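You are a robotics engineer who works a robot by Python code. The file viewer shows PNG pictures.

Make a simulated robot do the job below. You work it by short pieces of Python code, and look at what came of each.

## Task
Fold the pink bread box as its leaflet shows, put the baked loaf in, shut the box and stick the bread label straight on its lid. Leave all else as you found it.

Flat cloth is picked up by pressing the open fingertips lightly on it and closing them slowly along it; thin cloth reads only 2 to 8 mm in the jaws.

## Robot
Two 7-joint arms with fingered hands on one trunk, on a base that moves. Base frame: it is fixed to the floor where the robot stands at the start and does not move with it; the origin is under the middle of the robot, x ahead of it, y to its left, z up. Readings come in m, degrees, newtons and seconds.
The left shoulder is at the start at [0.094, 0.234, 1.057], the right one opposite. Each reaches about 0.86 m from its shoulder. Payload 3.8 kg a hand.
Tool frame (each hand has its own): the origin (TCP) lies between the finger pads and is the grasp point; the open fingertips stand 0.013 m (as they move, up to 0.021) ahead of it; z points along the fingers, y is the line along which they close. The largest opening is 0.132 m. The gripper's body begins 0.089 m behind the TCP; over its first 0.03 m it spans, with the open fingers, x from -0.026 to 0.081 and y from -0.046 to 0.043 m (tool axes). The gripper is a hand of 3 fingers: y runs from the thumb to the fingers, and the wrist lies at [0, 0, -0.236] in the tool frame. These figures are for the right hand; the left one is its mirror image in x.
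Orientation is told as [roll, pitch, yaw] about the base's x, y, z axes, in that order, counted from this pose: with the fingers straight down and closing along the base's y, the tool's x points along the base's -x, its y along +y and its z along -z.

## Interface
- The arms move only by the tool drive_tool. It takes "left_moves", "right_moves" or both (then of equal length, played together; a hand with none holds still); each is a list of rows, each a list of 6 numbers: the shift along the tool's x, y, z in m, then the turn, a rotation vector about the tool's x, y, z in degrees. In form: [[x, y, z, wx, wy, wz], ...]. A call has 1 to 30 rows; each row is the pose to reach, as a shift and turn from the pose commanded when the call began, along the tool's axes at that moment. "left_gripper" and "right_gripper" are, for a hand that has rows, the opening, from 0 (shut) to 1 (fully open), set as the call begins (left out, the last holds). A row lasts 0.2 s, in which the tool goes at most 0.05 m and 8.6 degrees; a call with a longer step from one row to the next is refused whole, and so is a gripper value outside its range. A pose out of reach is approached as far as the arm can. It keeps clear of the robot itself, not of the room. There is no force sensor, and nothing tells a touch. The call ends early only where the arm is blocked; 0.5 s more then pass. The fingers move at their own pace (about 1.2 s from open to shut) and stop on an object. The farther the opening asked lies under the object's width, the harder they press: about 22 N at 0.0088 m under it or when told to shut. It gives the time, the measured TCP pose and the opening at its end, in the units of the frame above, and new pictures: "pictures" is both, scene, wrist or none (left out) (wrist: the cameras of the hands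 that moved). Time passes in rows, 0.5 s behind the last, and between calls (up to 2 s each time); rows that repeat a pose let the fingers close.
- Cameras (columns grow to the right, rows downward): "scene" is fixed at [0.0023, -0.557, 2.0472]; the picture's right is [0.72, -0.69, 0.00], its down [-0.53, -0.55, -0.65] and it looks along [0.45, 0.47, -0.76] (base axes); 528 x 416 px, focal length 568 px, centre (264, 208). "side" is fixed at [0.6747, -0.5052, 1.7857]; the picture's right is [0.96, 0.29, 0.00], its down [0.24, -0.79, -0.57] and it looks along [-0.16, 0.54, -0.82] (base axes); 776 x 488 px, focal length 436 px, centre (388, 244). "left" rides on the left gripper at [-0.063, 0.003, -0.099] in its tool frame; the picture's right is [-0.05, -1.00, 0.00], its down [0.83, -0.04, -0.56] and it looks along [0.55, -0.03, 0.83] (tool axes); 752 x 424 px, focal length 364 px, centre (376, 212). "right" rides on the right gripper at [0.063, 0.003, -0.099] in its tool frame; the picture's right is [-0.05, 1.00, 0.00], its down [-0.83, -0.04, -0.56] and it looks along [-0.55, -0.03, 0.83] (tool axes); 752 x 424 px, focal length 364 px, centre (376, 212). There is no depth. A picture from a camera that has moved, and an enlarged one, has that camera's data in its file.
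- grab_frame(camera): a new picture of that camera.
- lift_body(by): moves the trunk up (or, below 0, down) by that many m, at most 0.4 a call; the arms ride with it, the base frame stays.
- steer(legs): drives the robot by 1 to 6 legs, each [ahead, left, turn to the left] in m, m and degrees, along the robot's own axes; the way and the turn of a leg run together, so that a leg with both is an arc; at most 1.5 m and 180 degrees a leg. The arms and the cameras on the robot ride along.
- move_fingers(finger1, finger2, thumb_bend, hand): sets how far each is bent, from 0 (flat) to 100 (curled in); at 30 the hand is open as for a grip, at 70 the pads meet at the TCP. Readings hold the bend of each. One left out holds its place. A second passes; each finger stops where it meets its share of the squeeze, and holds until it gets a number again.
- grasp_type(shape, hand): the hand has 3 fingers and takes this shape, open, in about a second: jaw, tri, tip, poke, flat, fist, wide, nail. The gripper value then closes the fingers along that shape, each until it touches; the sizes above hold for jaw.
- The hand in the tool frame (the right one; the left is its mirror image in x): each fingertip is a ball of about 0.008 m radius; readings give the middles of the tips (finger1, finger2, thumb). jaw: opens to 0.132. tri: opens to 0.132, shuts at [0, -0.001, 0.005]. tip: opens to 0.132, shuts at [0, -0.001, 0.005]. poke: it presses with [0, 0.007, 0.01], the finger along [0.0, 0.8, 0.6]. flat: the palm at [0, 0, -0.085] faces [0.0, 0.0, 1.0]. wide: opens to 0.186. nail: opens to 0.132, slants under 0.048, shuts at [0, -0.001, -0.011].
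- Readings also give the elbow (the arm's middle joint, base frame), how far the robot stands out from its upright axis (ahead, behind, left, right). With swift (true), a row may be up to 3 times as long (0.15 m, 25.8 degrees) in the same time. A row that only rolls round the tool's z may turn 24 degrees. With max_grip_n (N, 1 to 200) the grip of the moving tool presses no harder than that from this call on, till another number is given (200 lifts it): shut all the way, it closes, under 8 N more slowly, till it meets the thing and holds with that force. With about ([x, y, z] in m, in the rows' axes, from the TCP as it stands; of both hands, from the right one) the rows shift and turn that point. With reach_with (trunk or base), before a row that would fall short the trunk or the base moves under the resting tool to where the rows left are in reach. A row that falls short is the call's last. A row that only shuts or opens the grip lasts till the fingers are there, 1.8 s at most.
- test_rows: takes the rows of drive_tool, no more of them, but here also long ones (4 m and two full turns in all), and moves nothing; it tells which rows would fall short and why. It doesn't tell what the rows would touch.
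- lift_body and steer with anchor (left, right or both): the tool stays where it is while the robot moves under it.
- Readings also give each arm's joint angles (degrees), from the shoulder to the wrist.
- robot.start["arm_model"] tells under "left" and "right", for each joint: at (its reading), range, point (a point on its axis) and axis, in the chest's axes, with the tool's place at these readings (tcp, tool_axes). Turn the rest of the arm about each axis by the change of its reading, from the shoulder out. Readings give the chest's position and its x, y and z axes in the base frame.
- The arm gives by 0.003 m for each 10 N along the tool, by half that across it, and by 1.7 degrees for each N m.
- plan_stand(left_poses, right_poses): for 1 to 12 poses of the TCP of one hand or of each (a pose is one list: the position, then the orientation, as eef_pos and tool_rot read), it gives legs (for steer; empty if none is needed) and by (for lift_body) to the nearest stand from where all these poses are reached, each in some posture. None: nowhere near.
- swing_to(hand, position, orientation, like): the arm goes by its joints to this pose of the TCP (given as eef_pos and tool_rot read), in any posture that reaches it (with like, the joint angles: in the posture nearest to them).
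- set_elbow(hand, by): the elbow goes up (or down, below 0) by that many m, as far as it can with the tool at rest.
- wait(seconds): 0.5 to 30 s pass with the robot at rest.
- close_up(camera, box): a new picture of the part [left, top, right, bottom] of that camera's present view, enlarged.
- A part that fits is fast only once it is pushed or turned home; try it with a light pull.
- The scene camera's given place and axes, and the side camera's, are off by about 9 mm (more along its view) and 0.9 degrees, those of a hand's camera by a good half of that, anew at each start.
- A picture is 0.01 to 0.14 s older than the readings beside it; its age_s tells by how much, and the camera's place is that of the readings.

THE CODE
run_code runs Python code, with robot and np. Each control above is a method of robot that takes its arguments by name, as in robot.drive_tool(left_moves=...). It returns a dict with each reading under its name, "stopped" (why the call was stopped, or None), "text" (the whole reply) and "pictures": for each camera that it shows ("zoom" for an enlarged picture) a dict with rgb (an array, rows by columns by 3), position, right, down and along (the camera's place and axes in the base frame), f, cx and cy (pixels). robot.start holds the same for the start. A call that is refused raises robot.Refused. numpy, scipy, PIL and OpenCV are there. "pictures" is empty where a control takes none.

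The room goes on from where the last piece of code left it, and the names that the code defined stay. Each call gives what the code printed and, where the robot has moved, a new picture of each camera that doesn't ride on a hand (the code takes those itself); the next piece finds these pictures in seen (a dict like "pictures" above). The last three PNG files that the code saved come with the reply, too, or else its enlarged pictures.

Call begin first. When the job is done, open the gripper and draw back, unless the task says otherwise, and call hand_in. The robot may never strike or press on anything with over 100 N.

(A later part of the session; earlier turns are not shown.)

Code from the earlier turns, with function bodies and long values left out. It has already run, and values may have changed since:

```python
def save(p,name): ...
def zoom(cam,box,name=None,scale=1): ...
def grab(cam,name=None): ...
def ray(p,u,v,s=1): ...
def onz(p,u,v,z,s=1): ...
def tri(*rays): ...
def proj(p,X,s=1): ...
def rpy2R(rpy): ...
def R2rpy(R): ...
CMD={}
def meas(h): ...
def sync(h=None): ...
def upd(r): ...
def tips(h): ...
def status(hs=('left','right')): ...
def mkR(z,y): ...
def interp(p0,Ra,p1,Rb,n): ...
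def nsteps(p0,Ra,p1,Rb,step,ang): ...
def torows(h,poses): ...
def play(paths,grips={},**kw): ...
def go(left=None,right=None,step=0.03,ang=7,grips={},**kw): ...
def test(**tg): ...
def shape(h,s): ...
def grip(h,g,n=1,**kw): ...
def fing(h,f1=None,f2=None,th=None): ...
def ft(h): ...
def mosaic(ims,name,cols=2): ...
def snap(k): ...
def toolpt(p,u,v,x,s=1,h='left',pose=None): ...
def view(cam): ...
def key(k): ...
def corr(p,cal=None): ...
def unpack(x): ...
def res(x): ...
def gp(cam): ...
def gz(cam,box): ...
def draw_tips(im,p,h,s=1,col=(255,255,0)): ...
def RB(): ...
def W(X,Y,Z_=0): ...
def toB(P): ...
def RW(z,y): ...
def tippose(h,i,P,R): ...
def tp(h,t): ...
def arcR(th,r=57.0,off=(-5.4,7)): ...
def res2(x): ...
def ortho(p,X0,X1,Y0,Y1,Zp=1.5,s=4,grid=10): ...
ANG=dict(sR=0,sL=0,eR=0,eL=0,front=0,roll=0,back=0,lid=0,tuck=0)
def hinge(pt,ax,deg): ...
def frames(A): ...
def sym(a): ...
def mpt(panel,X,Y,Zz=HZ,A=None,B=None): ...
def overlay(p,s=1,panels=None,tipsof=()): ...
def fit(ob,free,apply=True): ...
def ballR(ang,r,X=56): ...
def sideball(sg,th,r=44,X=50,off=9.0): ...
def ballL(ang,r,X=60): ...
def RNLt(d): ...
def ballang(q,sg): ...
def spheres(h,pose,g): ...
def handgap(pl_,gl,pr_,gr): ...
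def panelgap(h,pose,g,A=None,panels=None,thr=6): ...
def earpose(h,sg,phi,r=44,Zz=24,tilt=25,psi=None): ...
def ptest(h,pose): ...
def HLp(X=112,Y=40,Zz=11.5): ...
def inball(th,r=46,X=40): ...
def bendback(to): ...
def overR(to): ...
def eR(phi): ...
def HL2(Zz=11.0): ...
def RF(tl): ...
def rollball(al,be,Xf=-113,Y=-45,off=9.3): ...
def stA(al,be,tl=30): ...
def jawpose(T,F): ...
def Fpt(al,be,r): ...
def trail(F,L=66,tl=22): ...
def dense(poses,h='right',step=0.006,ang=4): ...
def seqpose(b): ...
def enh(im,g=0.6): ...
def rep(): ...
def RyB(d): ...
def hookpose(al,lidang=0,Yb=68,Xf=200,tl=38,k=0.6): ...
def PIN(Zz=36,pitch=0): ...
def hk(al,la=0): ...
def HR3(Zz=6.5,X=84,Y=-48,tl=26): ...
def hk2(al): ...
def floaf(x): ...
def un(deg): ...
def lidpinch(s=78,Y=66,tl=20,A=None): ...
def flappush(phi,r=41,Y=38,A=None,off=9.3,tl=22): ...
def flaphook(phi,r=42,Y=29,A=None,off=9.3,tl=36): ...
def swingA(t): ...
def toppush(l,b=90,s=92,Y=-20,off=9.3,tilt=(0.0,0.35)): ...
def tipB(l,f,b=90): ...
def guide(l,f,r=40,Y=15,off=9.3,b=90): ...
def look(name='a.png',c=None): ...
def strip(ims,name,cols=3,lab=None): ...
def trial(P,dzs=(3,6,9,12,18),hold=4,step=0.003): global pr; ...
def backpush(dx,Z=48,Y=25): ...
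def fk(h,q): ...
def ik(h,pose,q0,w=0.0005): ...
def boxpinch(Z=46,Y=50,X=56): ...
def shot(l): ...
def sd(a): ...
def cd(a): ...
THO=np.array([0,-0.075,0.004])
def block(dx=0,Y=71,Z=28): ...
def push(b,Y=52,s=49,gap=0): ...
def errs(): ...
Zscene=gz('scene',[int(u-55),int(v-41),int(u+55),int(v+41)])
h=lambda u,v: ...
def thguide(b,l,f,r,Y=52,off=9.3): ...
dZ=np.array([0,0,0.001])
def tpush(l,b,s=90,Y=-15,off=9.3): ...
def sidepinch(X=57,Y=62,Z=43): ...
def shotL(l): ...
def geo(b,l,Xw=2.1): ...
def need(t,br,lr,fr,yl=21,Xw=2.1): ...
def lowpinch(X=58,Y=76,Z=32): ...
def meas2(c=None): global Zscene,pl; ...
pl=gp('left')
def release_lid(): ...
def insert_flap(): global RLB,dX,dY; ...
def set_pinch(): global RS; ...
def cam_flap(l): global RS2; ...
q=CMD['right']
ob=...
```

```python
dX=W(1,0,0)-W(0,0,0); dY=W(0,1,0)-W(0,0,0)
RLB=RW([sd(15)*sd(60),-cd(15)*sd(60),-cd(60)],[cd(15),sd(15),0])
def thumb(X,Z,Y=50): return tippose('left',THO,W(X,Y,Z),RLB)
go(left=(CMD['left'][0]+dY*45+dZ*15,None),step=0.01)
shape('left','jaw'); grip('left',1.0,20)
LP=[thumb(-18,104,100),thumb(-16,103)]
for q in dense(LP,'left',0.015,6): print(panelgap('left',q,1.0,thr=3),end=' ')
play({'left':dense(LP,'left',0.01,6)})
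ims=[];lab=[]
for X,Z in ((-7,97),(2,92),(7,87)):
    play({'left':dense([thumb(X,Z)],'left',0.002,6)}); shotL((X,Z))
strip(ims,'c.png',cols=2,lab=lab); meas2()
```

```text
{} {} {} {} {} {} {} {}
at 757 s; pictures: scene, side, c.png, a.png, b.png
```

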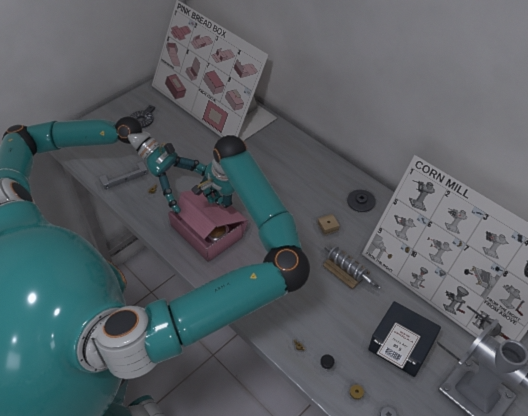

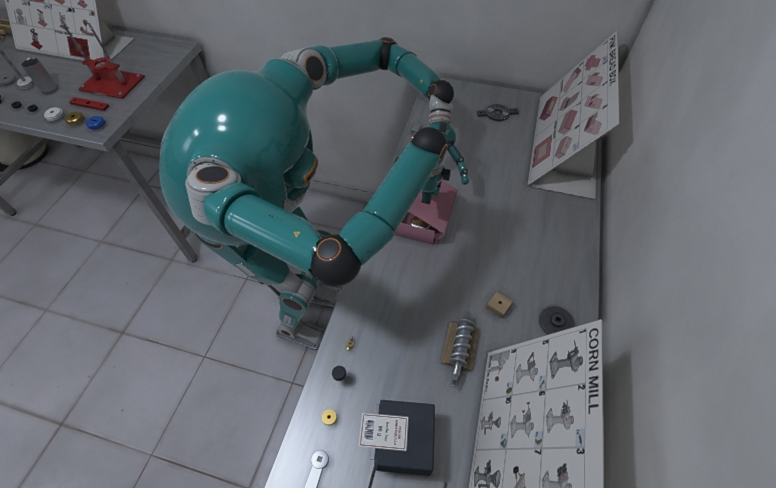

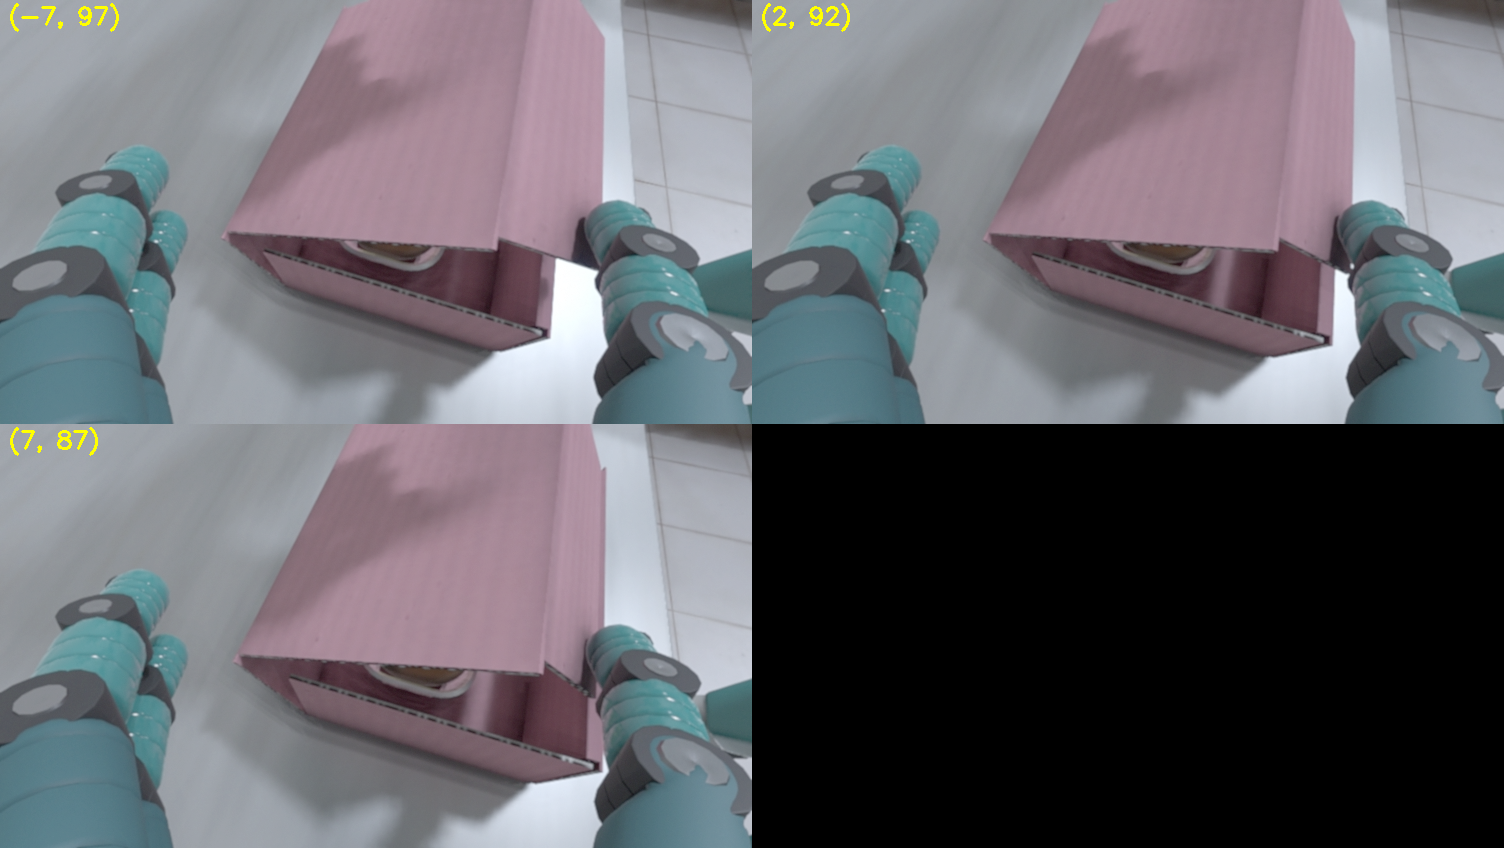

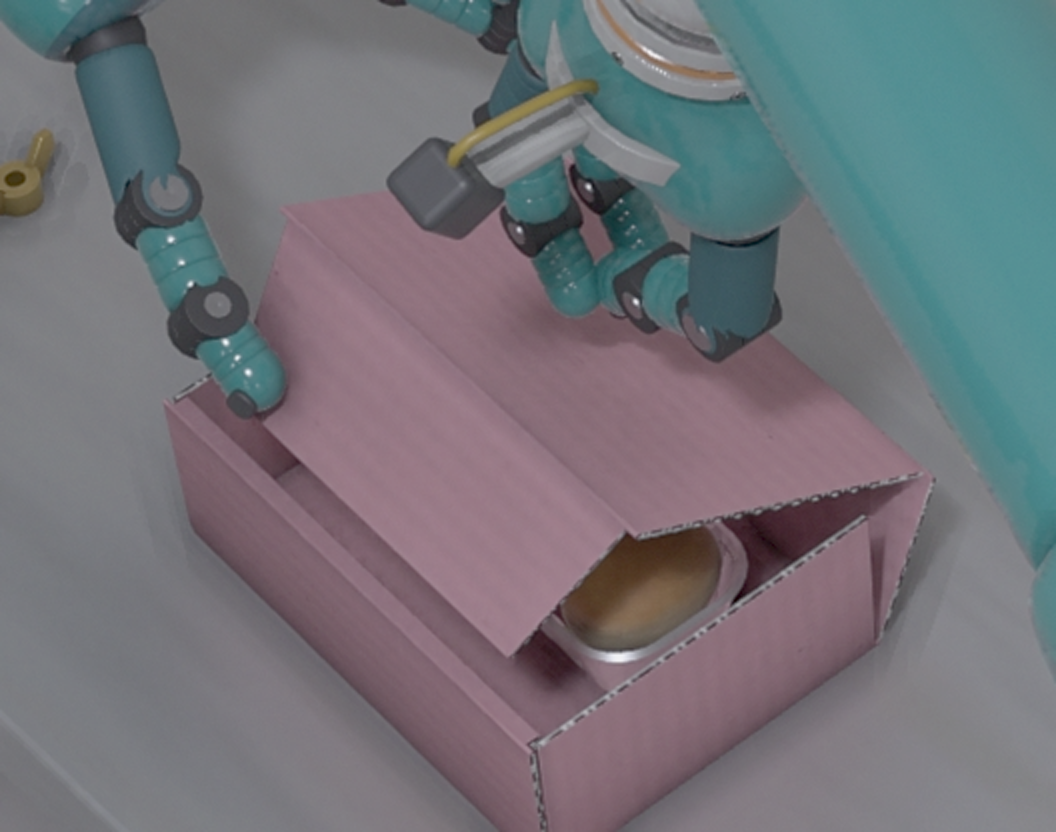

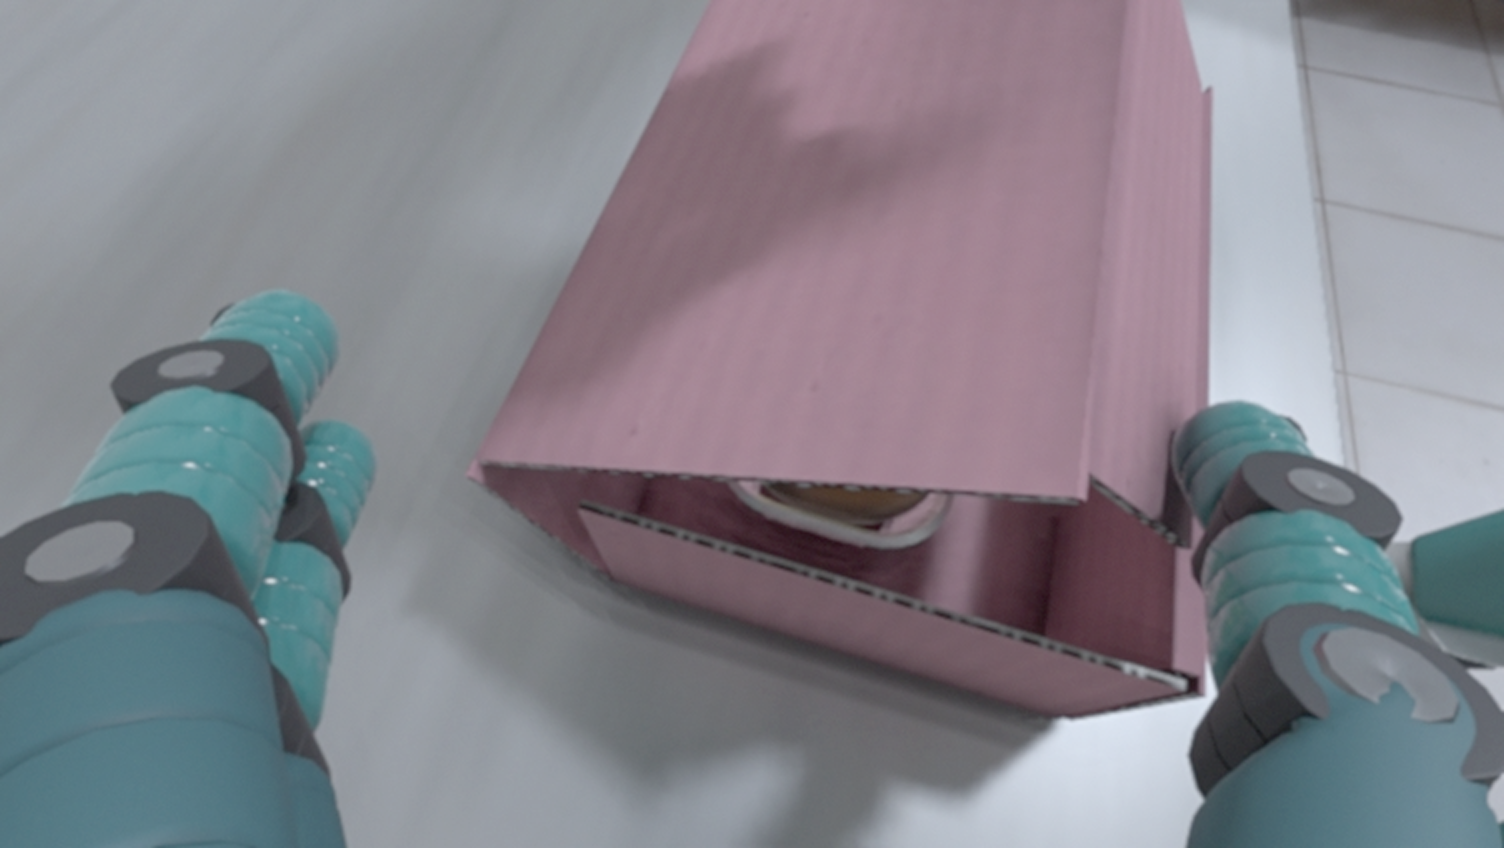

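```python
ob=[(Zscene,('lid',286,77.5),h(281,208)),(Zscene,('lid',286,-77.5),h(636,537)),(Zscene,('lid',174,-77.5),h(925,476)),(Zscene,('back',174,-81),h(935,480)),
(Zscene,('tuck',337,-61.3),h(510,656)),(Zscene,('front',-62.5,82),h(163,403)),(Zscene,('back',114.5,-81),h(880,635)),
(pl,('back',174,81),h(469,475)),(pl,('front',-62.5,82),h(1203,693)),(pl,('tuck',337,61.3),h(1183,546)),(pl,('lid',286,77.5),h(1085,502))]
fit(ob,['x','y','yaw','back','lid','tuck'])
print(tipB(ANG['lid'],ANG['tuck'],ANG['back']))
b_,l_=ANG['back'],ANG['lid']
play({'right':dense([tpush(l_,b_,off=11)],'right',0.006,6)})
ims=[];lab=[]
for (X,Z),(b,l) in zip(((6.5,82),(6,78),(6,75)),((b_+1,l_+1.5),(b_+3,l_+3),(b_+5,l_+5))):
    play({'left':dense([thumb(X,Z)],'left',0.002,6),'right':dense([tpush(l,b)],'right',0.003,6)}); shotL((X,Z))
go(left=thumb(-12,76,55),step=0.004); shotL('away')
strip(ims,'c.png',cols=2,lab=lab); meas2()
```

```text
{'x': 474.1, 'y': 245.4, 'yaw': -1.2, 'back': 66.9, 'lid': 84.1, 'tuck': 78.4} res mm [ 0.3  0.   0.3 -0.2  0.3 -1.5 -0.2 -0.6  0.4  0.3  1.2 -1.2 -0.8  2.1  0.6 -0.   0.3  0.2  0.2  0.4  0.5 -0.1]
[ 6.7229 -0.     71.1494]
at 762 s; pictures: scene, side, c.png, a.png, b.png
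```

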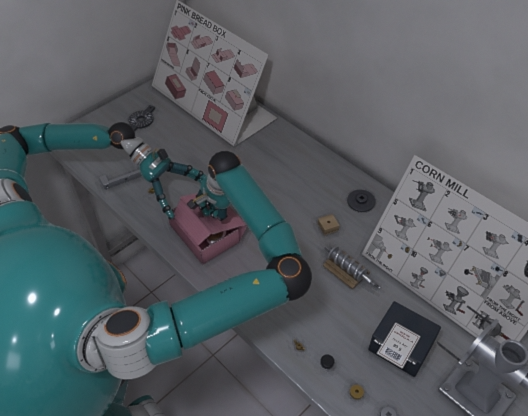

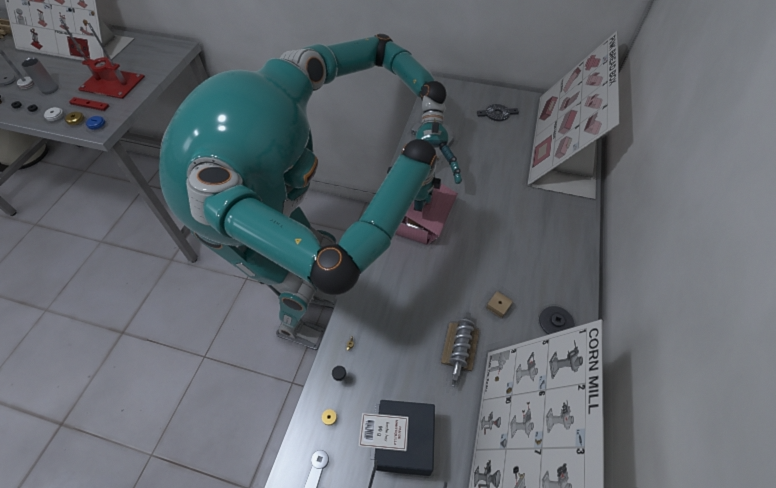

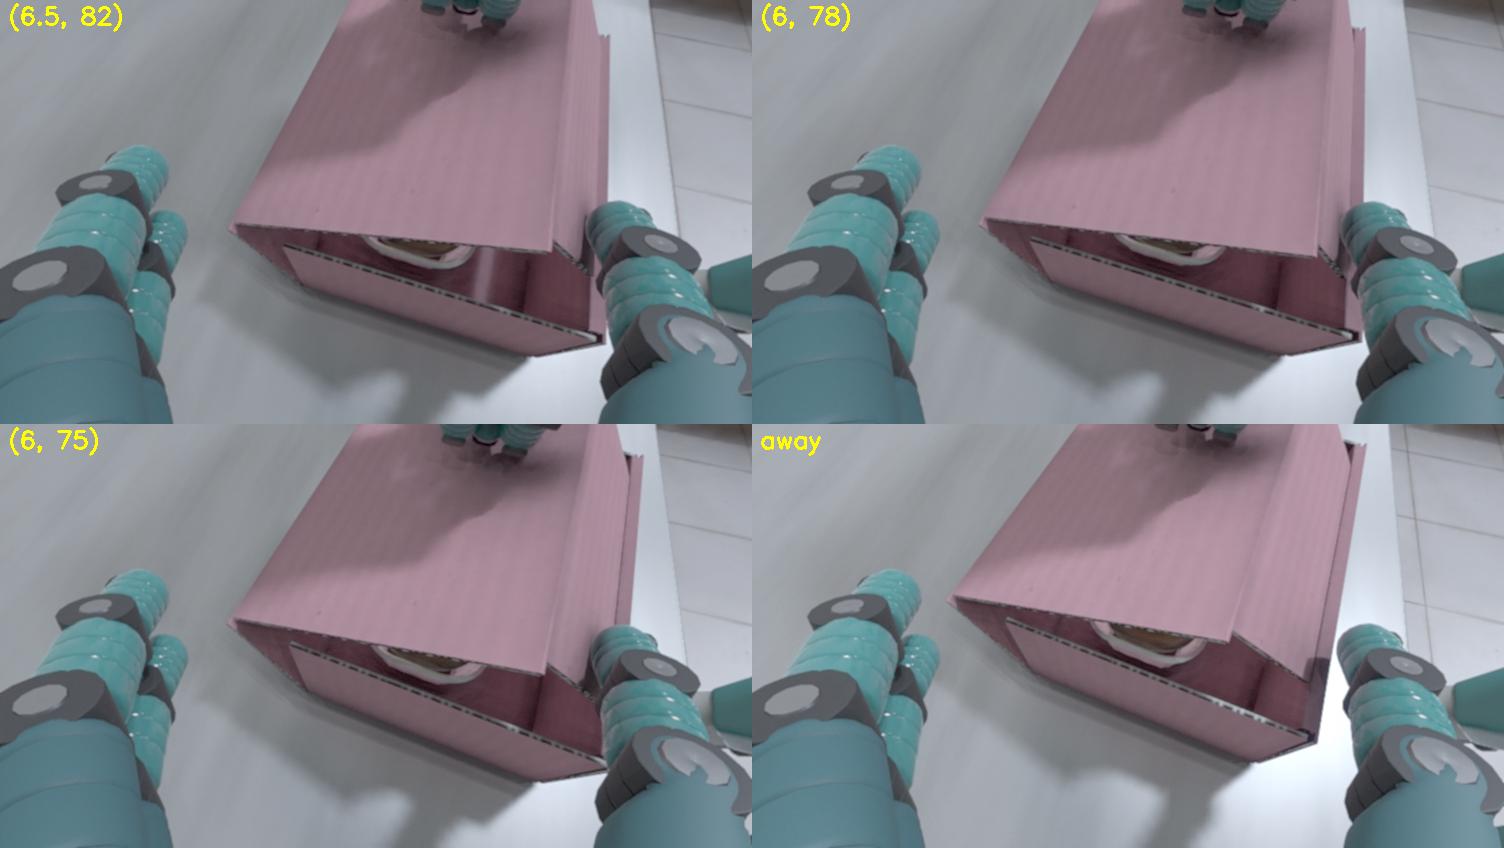

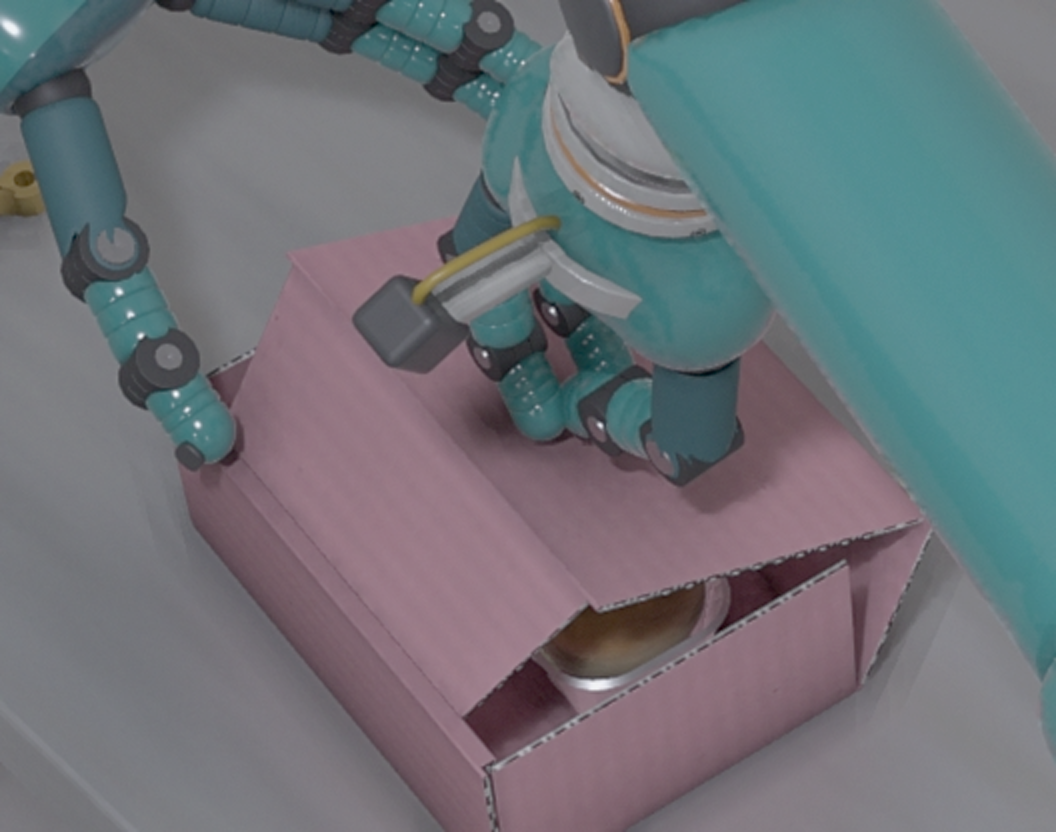

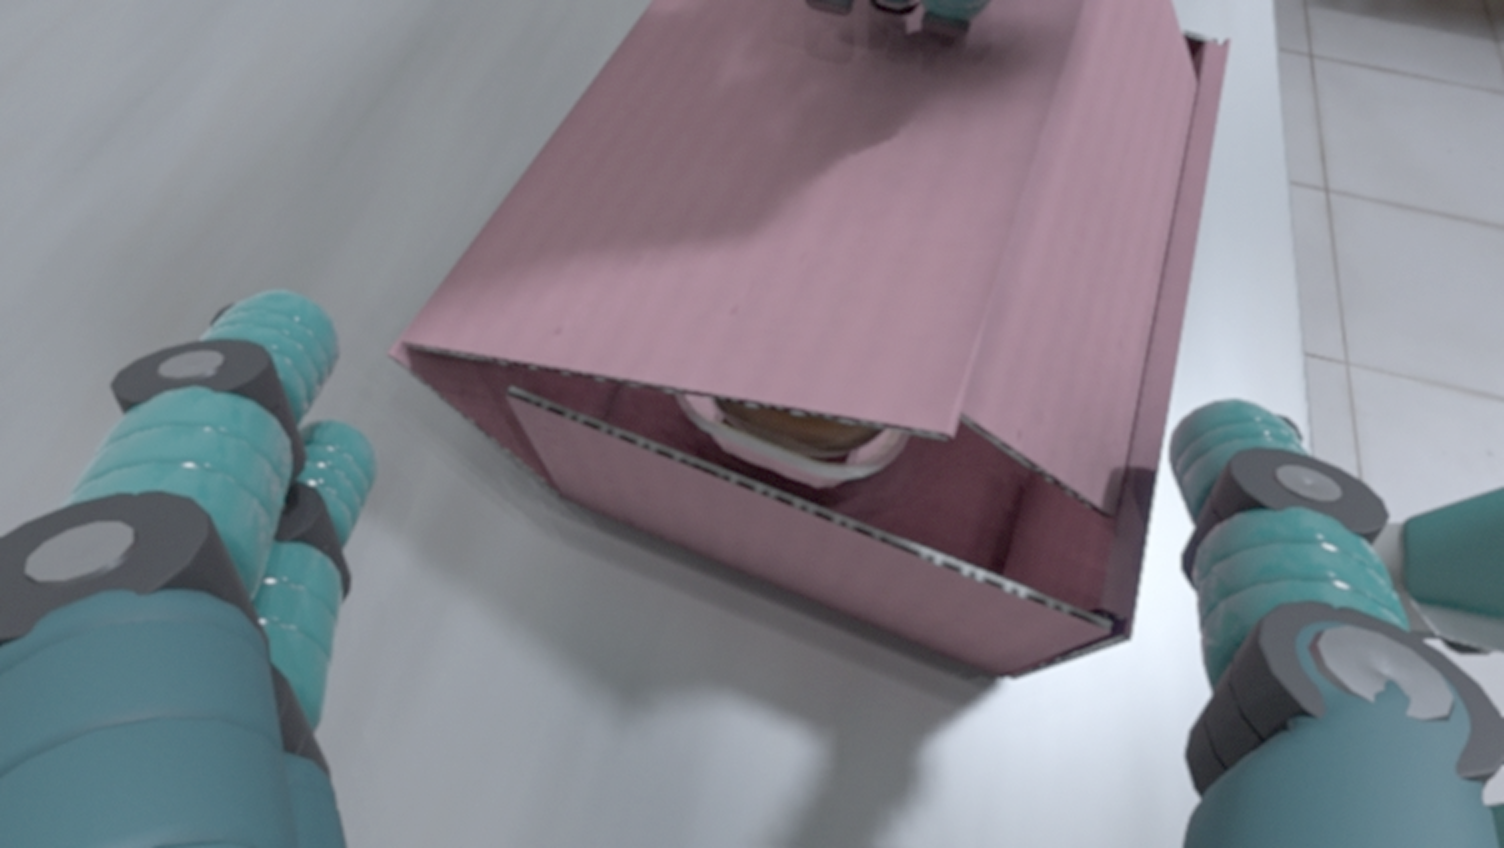

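```python
ob=[(Zscene,('lid',286,77.5),h(287,253)),(Zscene,('lid',286,-77.5),h(597,610)),(Zscene,('lid',174,-77.5),h(922,522)),
(Zscene,('tuck',337,-61.3),h(465,718)),(Zscene,('front',-62.5,-82),h(484,769)),(Zscene,('back',114.5,-81),h(864,683)),
(pl,('back',174,81),h(391,354)),(pl,('front',-62.5,82),h(1130,638)),(pl,('front',-62.5,-82),h(1228,41)),(pl,('tuck',337,61.3),h(1113,516)),(pl,('lid',286,77.5),h(953,438))]
fit(ob,['x','y','yaw','back','lid','tuck'])
print(tipB(ANG['lid'],ANG['tuck'],ANG['back']))
q=CMD['right']; go(right=(q[0]+dZ*28+dX*12,None),step=0.003)
meas2()
```

```text
{'x': 467.8, 'y': 248.5, 'yaw': -6.9, 'back': 64.3, 'lid': 94.5, 'tuck': 68.1} res mm [ 1.3 -0.5  0.1 -0.4  1.4 -1.1 -0.1 -0.3  1.5  1.2  0.2  1.3  1.2  0.1 -0.8  0.8  0.4  1.4 -0.1  1.5  1.5  0.7]
[ 1.0749  0.     57.7525]
at 765 s; pictures: scene, side, a.png, b.png
```

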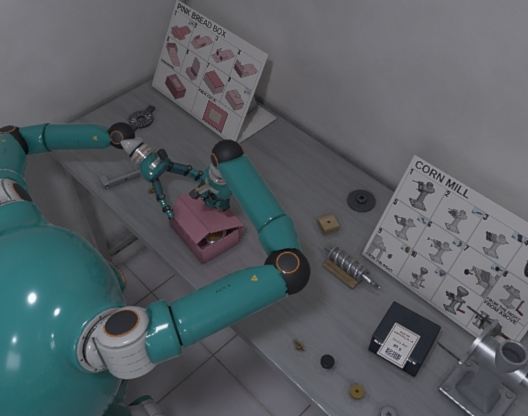

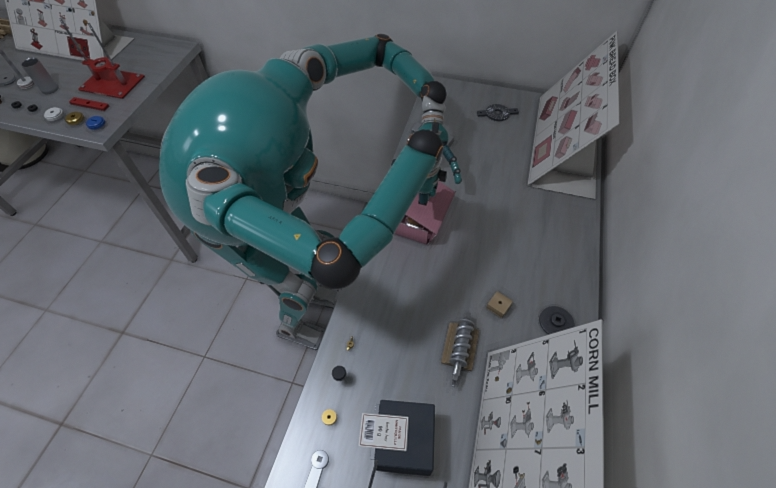

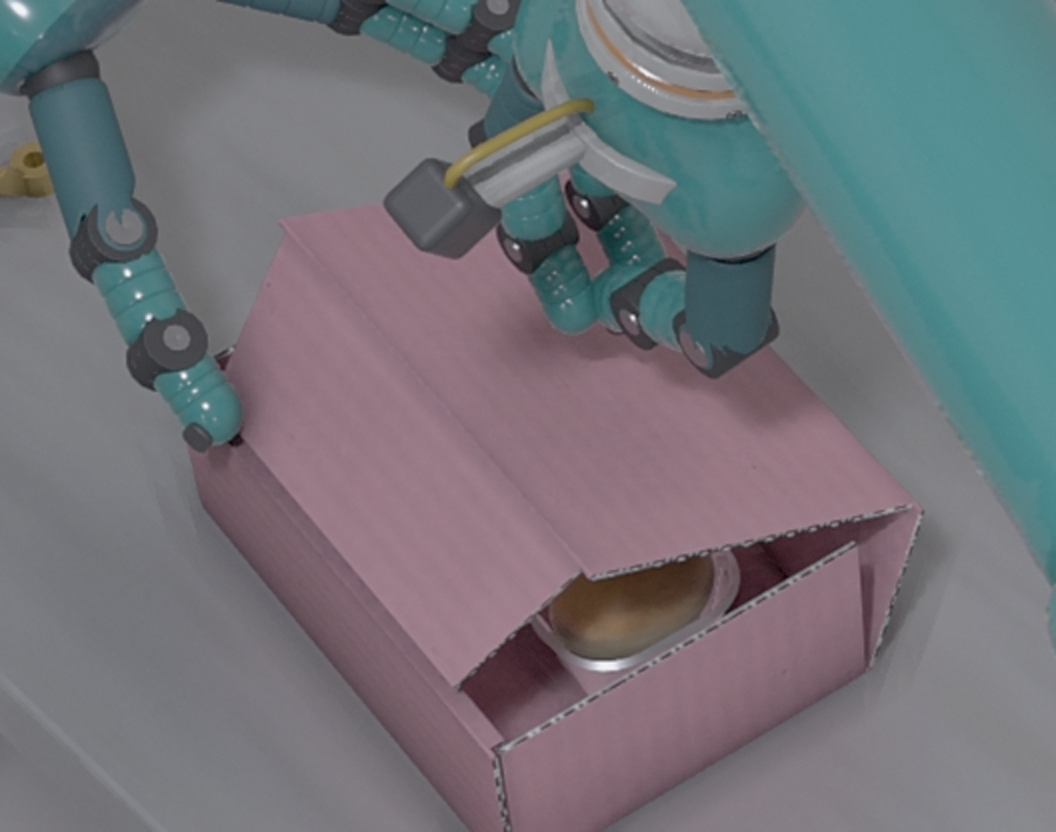

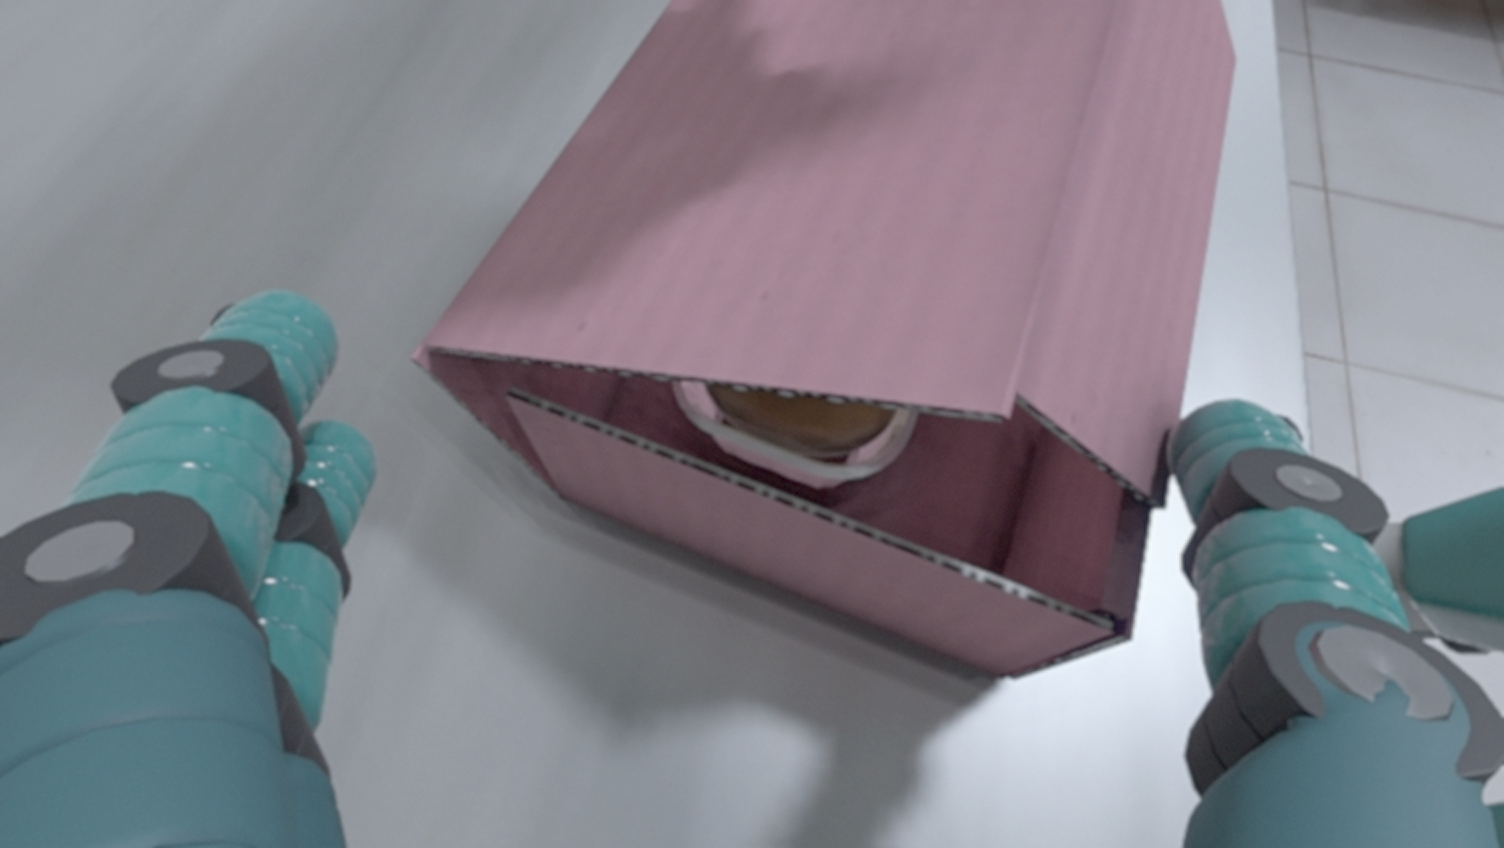

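```python
dX=W(1,0,0)-W(0,0,0); dY=W(0,1,0)-W(0,0,0)
RLB=RW([sd(12)*sd(60),-cd(12)*sd(60),-cd(60)],[cd(12),sd(12),0])
play({'left':dense([thumb(-24,82,50),thumb(-22,102,50)],'left',0.005,6)})
ANG.update(back=70,lid=80,tuck=64)
RPU=RW([-0.2,0.4,-1],[0,1,0])
RPp=[(W(120,-10,150),CMD['right'][1]),(push(68,Y=35,gap=14)[0]+[0,0,0.06],RPU),push(68,Y=35,gap=12),push(68,Y=35,gap=4),push(77,Y=35)]
test(right=RPp)
for q in dense(RPp,'right',0.02,7): print(handgap(thumb(10,75),1,q,0)[0],panelgap('right',q,0,thr=3),end='; ')
play({'right':dense(RPp[:3],'right',0.012,6)}); play({'right':dense(RPp[3:],'right',0.002,6)}); status(); meas2()
```

```text
every row is in reach
right fingertips at the last pose, as now bent (base frame): [[0.605, 0.266, 0.867], [0.629, 0.264, 0.862], [0.616, 0.259, 0.864]]
89.6 {}; 87.4 {}; 87.2 {}; 72.5 {}; 58.6 {}; 45.6 {}; 34.5 {}; 22.9 {}; 12.3 {}; 8.1 {}; 4.8 {}; 4.9 {}; 7.2 {'back': (-7.4, 'f10'), 'lid': (-7.1, 'f10')}; left [0.5253 0.3115 0.9246] [0.5, -59.7, -85.7] err mm [-1.   0.6  0.1] deg 0.6 gap 0.1319 [30.0, 30.0, 29.0] q [54.6, 71.4, -23.3, 115.5, -63.2, 54.8, -136.7]
right [0.6171 0.2616 0.8678] [21.6, 11.2, -6.8] err mm [-0.3 -0.3  0.4] deg 0.2 gap 0.0 [73.0, 73.0, 72.0] q [106.1, 33.3, -66.1, 69.1, 102.0, -78.9, -24.7]
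at 773 s; pictures: scene, side, a.png, b.png
```

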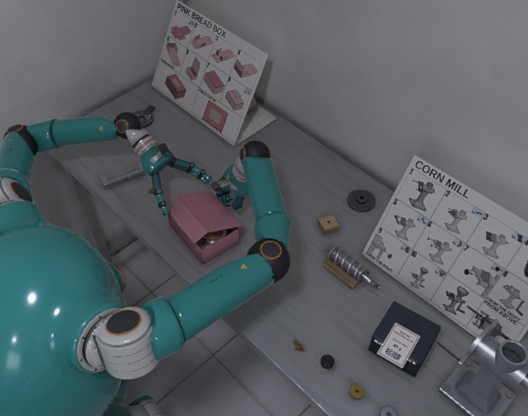

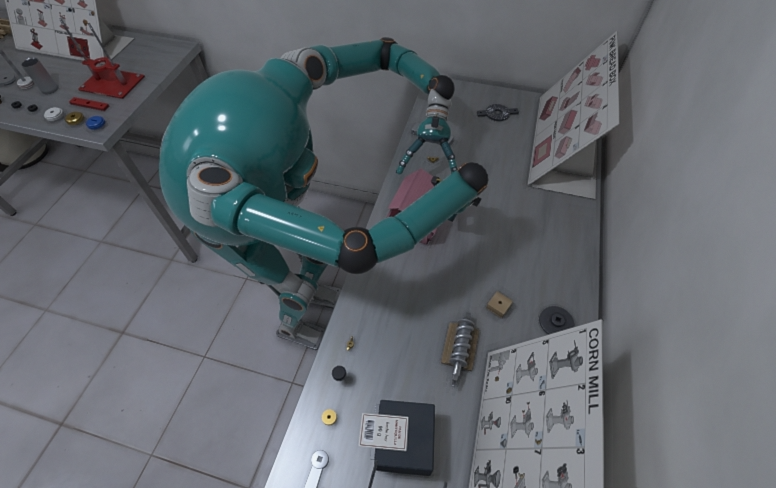

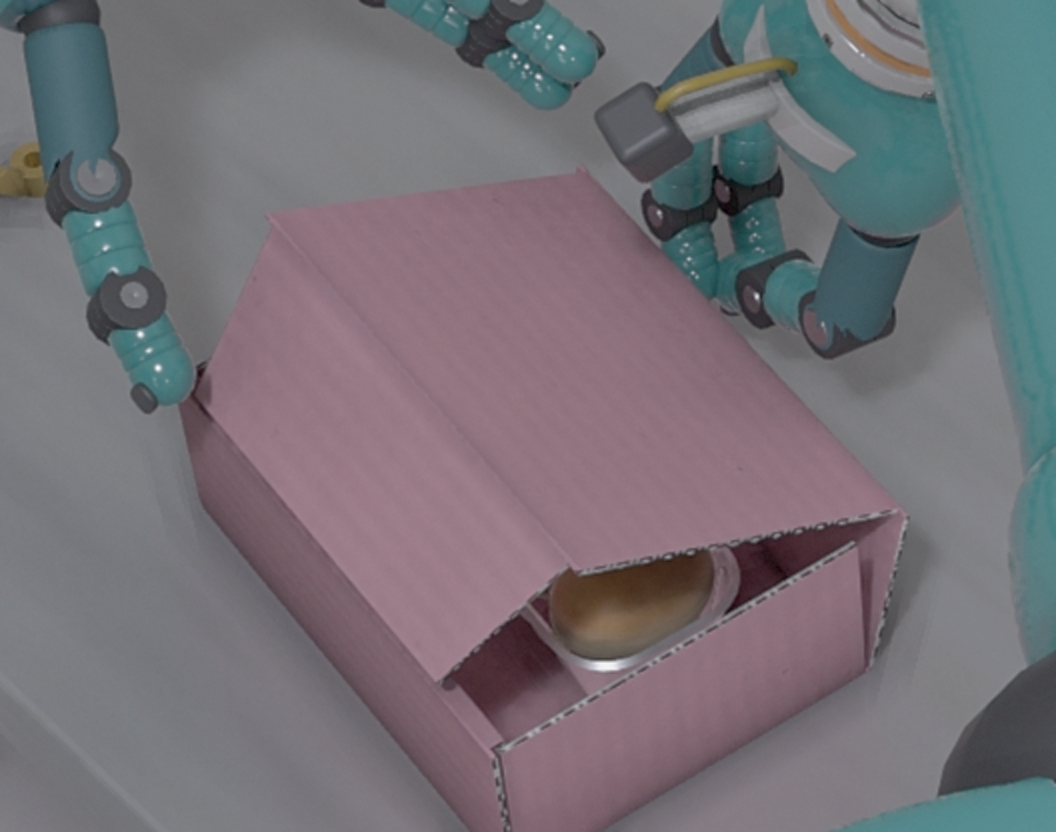

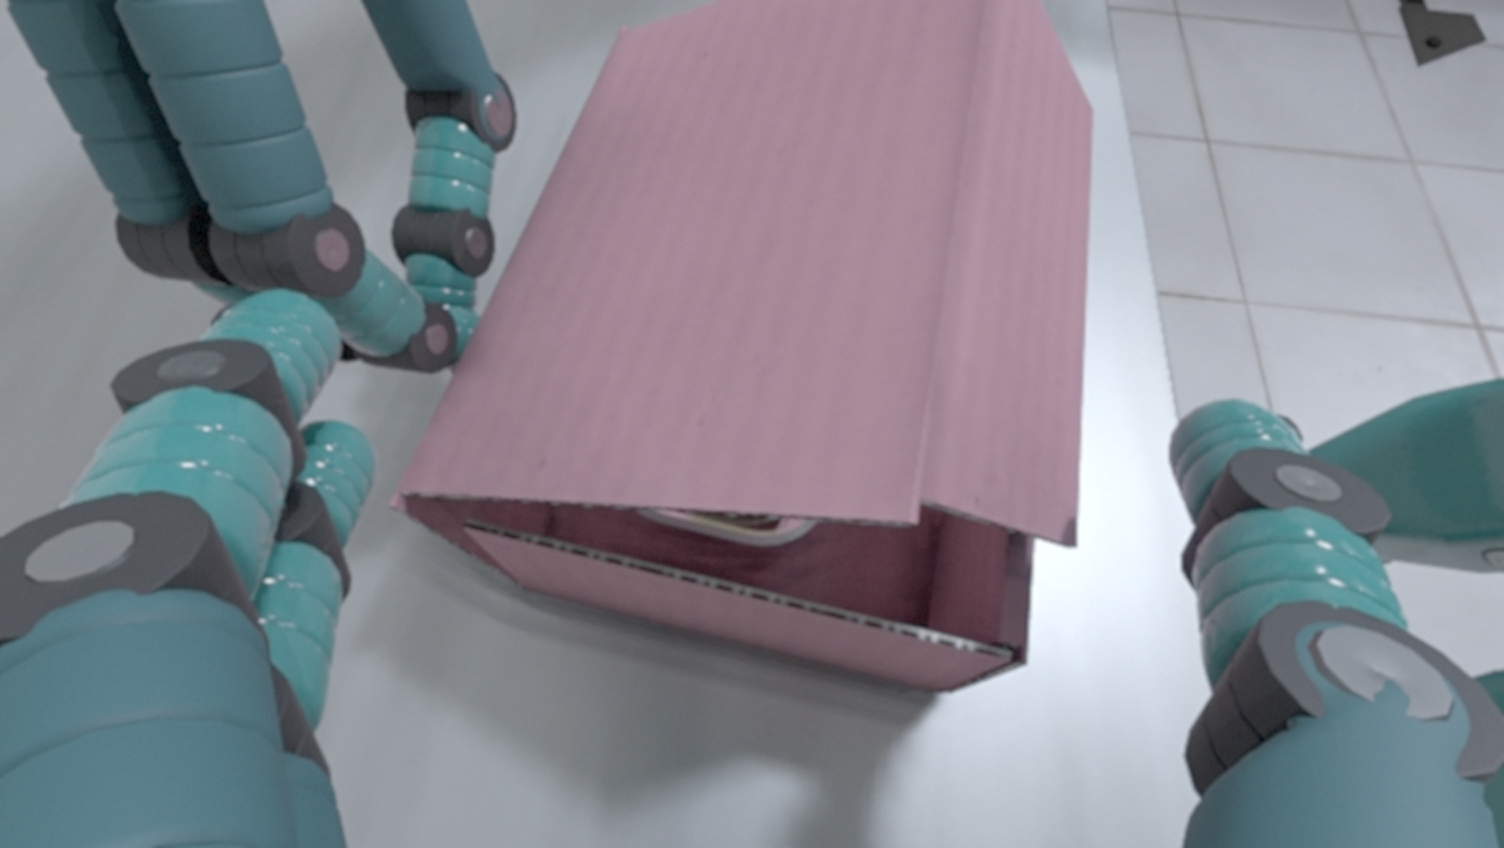

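```python
ob=[(Zscene,('lid',286,77.5),h(265,215)),(Zscene,('lid',286,-77.5),h(577,572)),(Zscene,('lid',174,-77.5),h(898,512)),(Zscene,('back',174,81),h(581,168)),
(Zscene,('tuck',337,-61.3),h(440,684)),(Zscene,('front',-62.5,-82),h(493,750)),(Zscene,('back',114.5,-81),h(872,665)),
(pl,('back',174,81),h(391,504)),(pl,('front',-62.5,82),h(1026,662)),(pl,('tuck',337,61.3),h(1076,545)),(pl,('tuck',337,-61.3),h(1092,108)),(pl,('lid',286,77.5),h(917,524))]
fit(ob,['x','y','yaw','back','lid','tuck'])
b_,l_,f_=ANG['back'],ANG['lid'],ANG['tuck']; print(tipB(l_,f_,b_))
q=CMD['right']; go(right=(q[0]+dX*1.5,None)); go(right=(q[0]-dY*14+dX*1.5,None),step=0.005); go(right=(q[0]-dY*14,None))
PP=[(l_,f_,13),(l_,f_,9.3),(l_,76,9.3),(l_+0.5,88,9.3),(80.5,92,9.3),(84,94,9.3)]
for l,f,off in PP:
    g=thguide(b_,l,f,35,Y=50,off=off); print(tipB(l,f,b_).round(1),toB(g[0]+g[1]@THO).round(1),handgap(g,1,CMD['right'],0),panelgap('left',g,1.0,dict(ANG,lid=l,tuck=f)))
```

```text
{'x': 467.3, 'y': 248.4, 'yaw': -6.8, 'back': 76.2, 'lid': 77.1, 'tuck': 72.0} res mm [ 1.5 -1.   0.4 -0.3  0.6 -0.6  1.  -1.2  0.4 -1.   1.4  1.4  0.3  1.1  1.6  0.1  0.2  0.7  0.2  1.   0.8  1.9  1.9  0.1]
[-7.1918 -0.     72.764 ]
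[-7.2 -0.  72.8] [-5.2 50.  93.3] (16.6, 'f10', 'f12') {'tuck': (3.4, 'th0')}
[-7.2 -0.  72.8] [-2.5 50.  90.7] (16.5, 'f10', 'f12') {'tuck': (-0.3, 'th0')}
[-4.6 -0.  70.4] [-1.2 50.  88.6] (16.8, 'f10', 'f12') {'tuck': (-0.4, 'th0')}
[ 4.1  0.  63.2] [ 3.5 50.  81.7] (18.5, 'f10', 'f11') {'tuck': (-0.4, 'th0')}
[ 7.3  0.  55.4] [ 4.5 50.  73.7] (20.4, 'f10', 'f11') {'strip': (5.8, 'th0'), 'roll': (5.8, 'th0'), 'tuck': (-0.5, 'th0')}
[ 9.4 -0.  47.5] [ 4.9 50.  65.4] (22.3, 'f10', 'f11') {'front': (1.9, 'th0'), 'strip': (-1.5, 'th0'), 'roll': (-1.5, 'th0'), 'tuck': (-0.5, 'th0'), 'eL': (1.6, 'th0')}
at 775 s; pictures: scene, side
```

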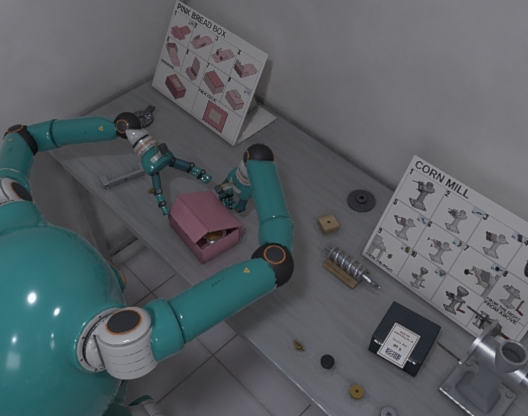

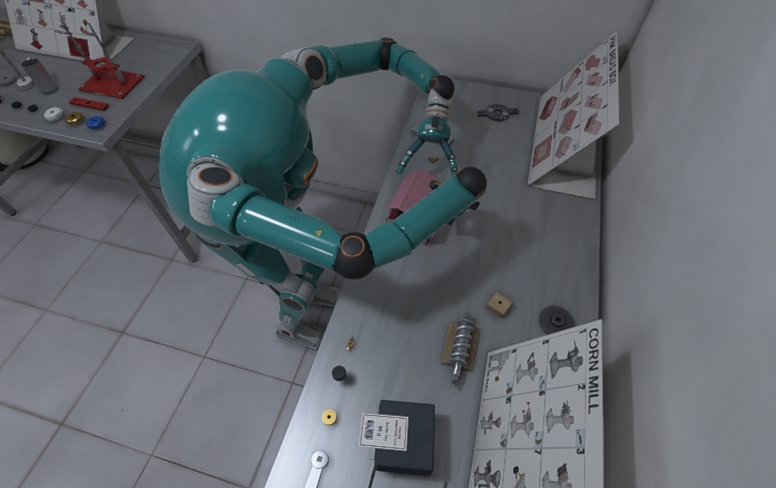

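```python
ims=[];lab=[]
play({'left':dense([thumb(-5.2,93.3)],'left',0.005,6)})
for X,Z in ((-1.2,88.6),(4.5,82),(5.5,74),(5.5,70.5)):
    play({'left':dense([thumb(X,Z)],'left',0.002,6)})
    if Z<85: shotL((X,Z))
go(left=thumb(-8,76,52),step=0.003); shotL('away')
strip(ims,'c.png',cols=2,lab=lab); meas2()
```

```text
at 782 s; pictures: scene, side, c.png, a.png, b.png
```

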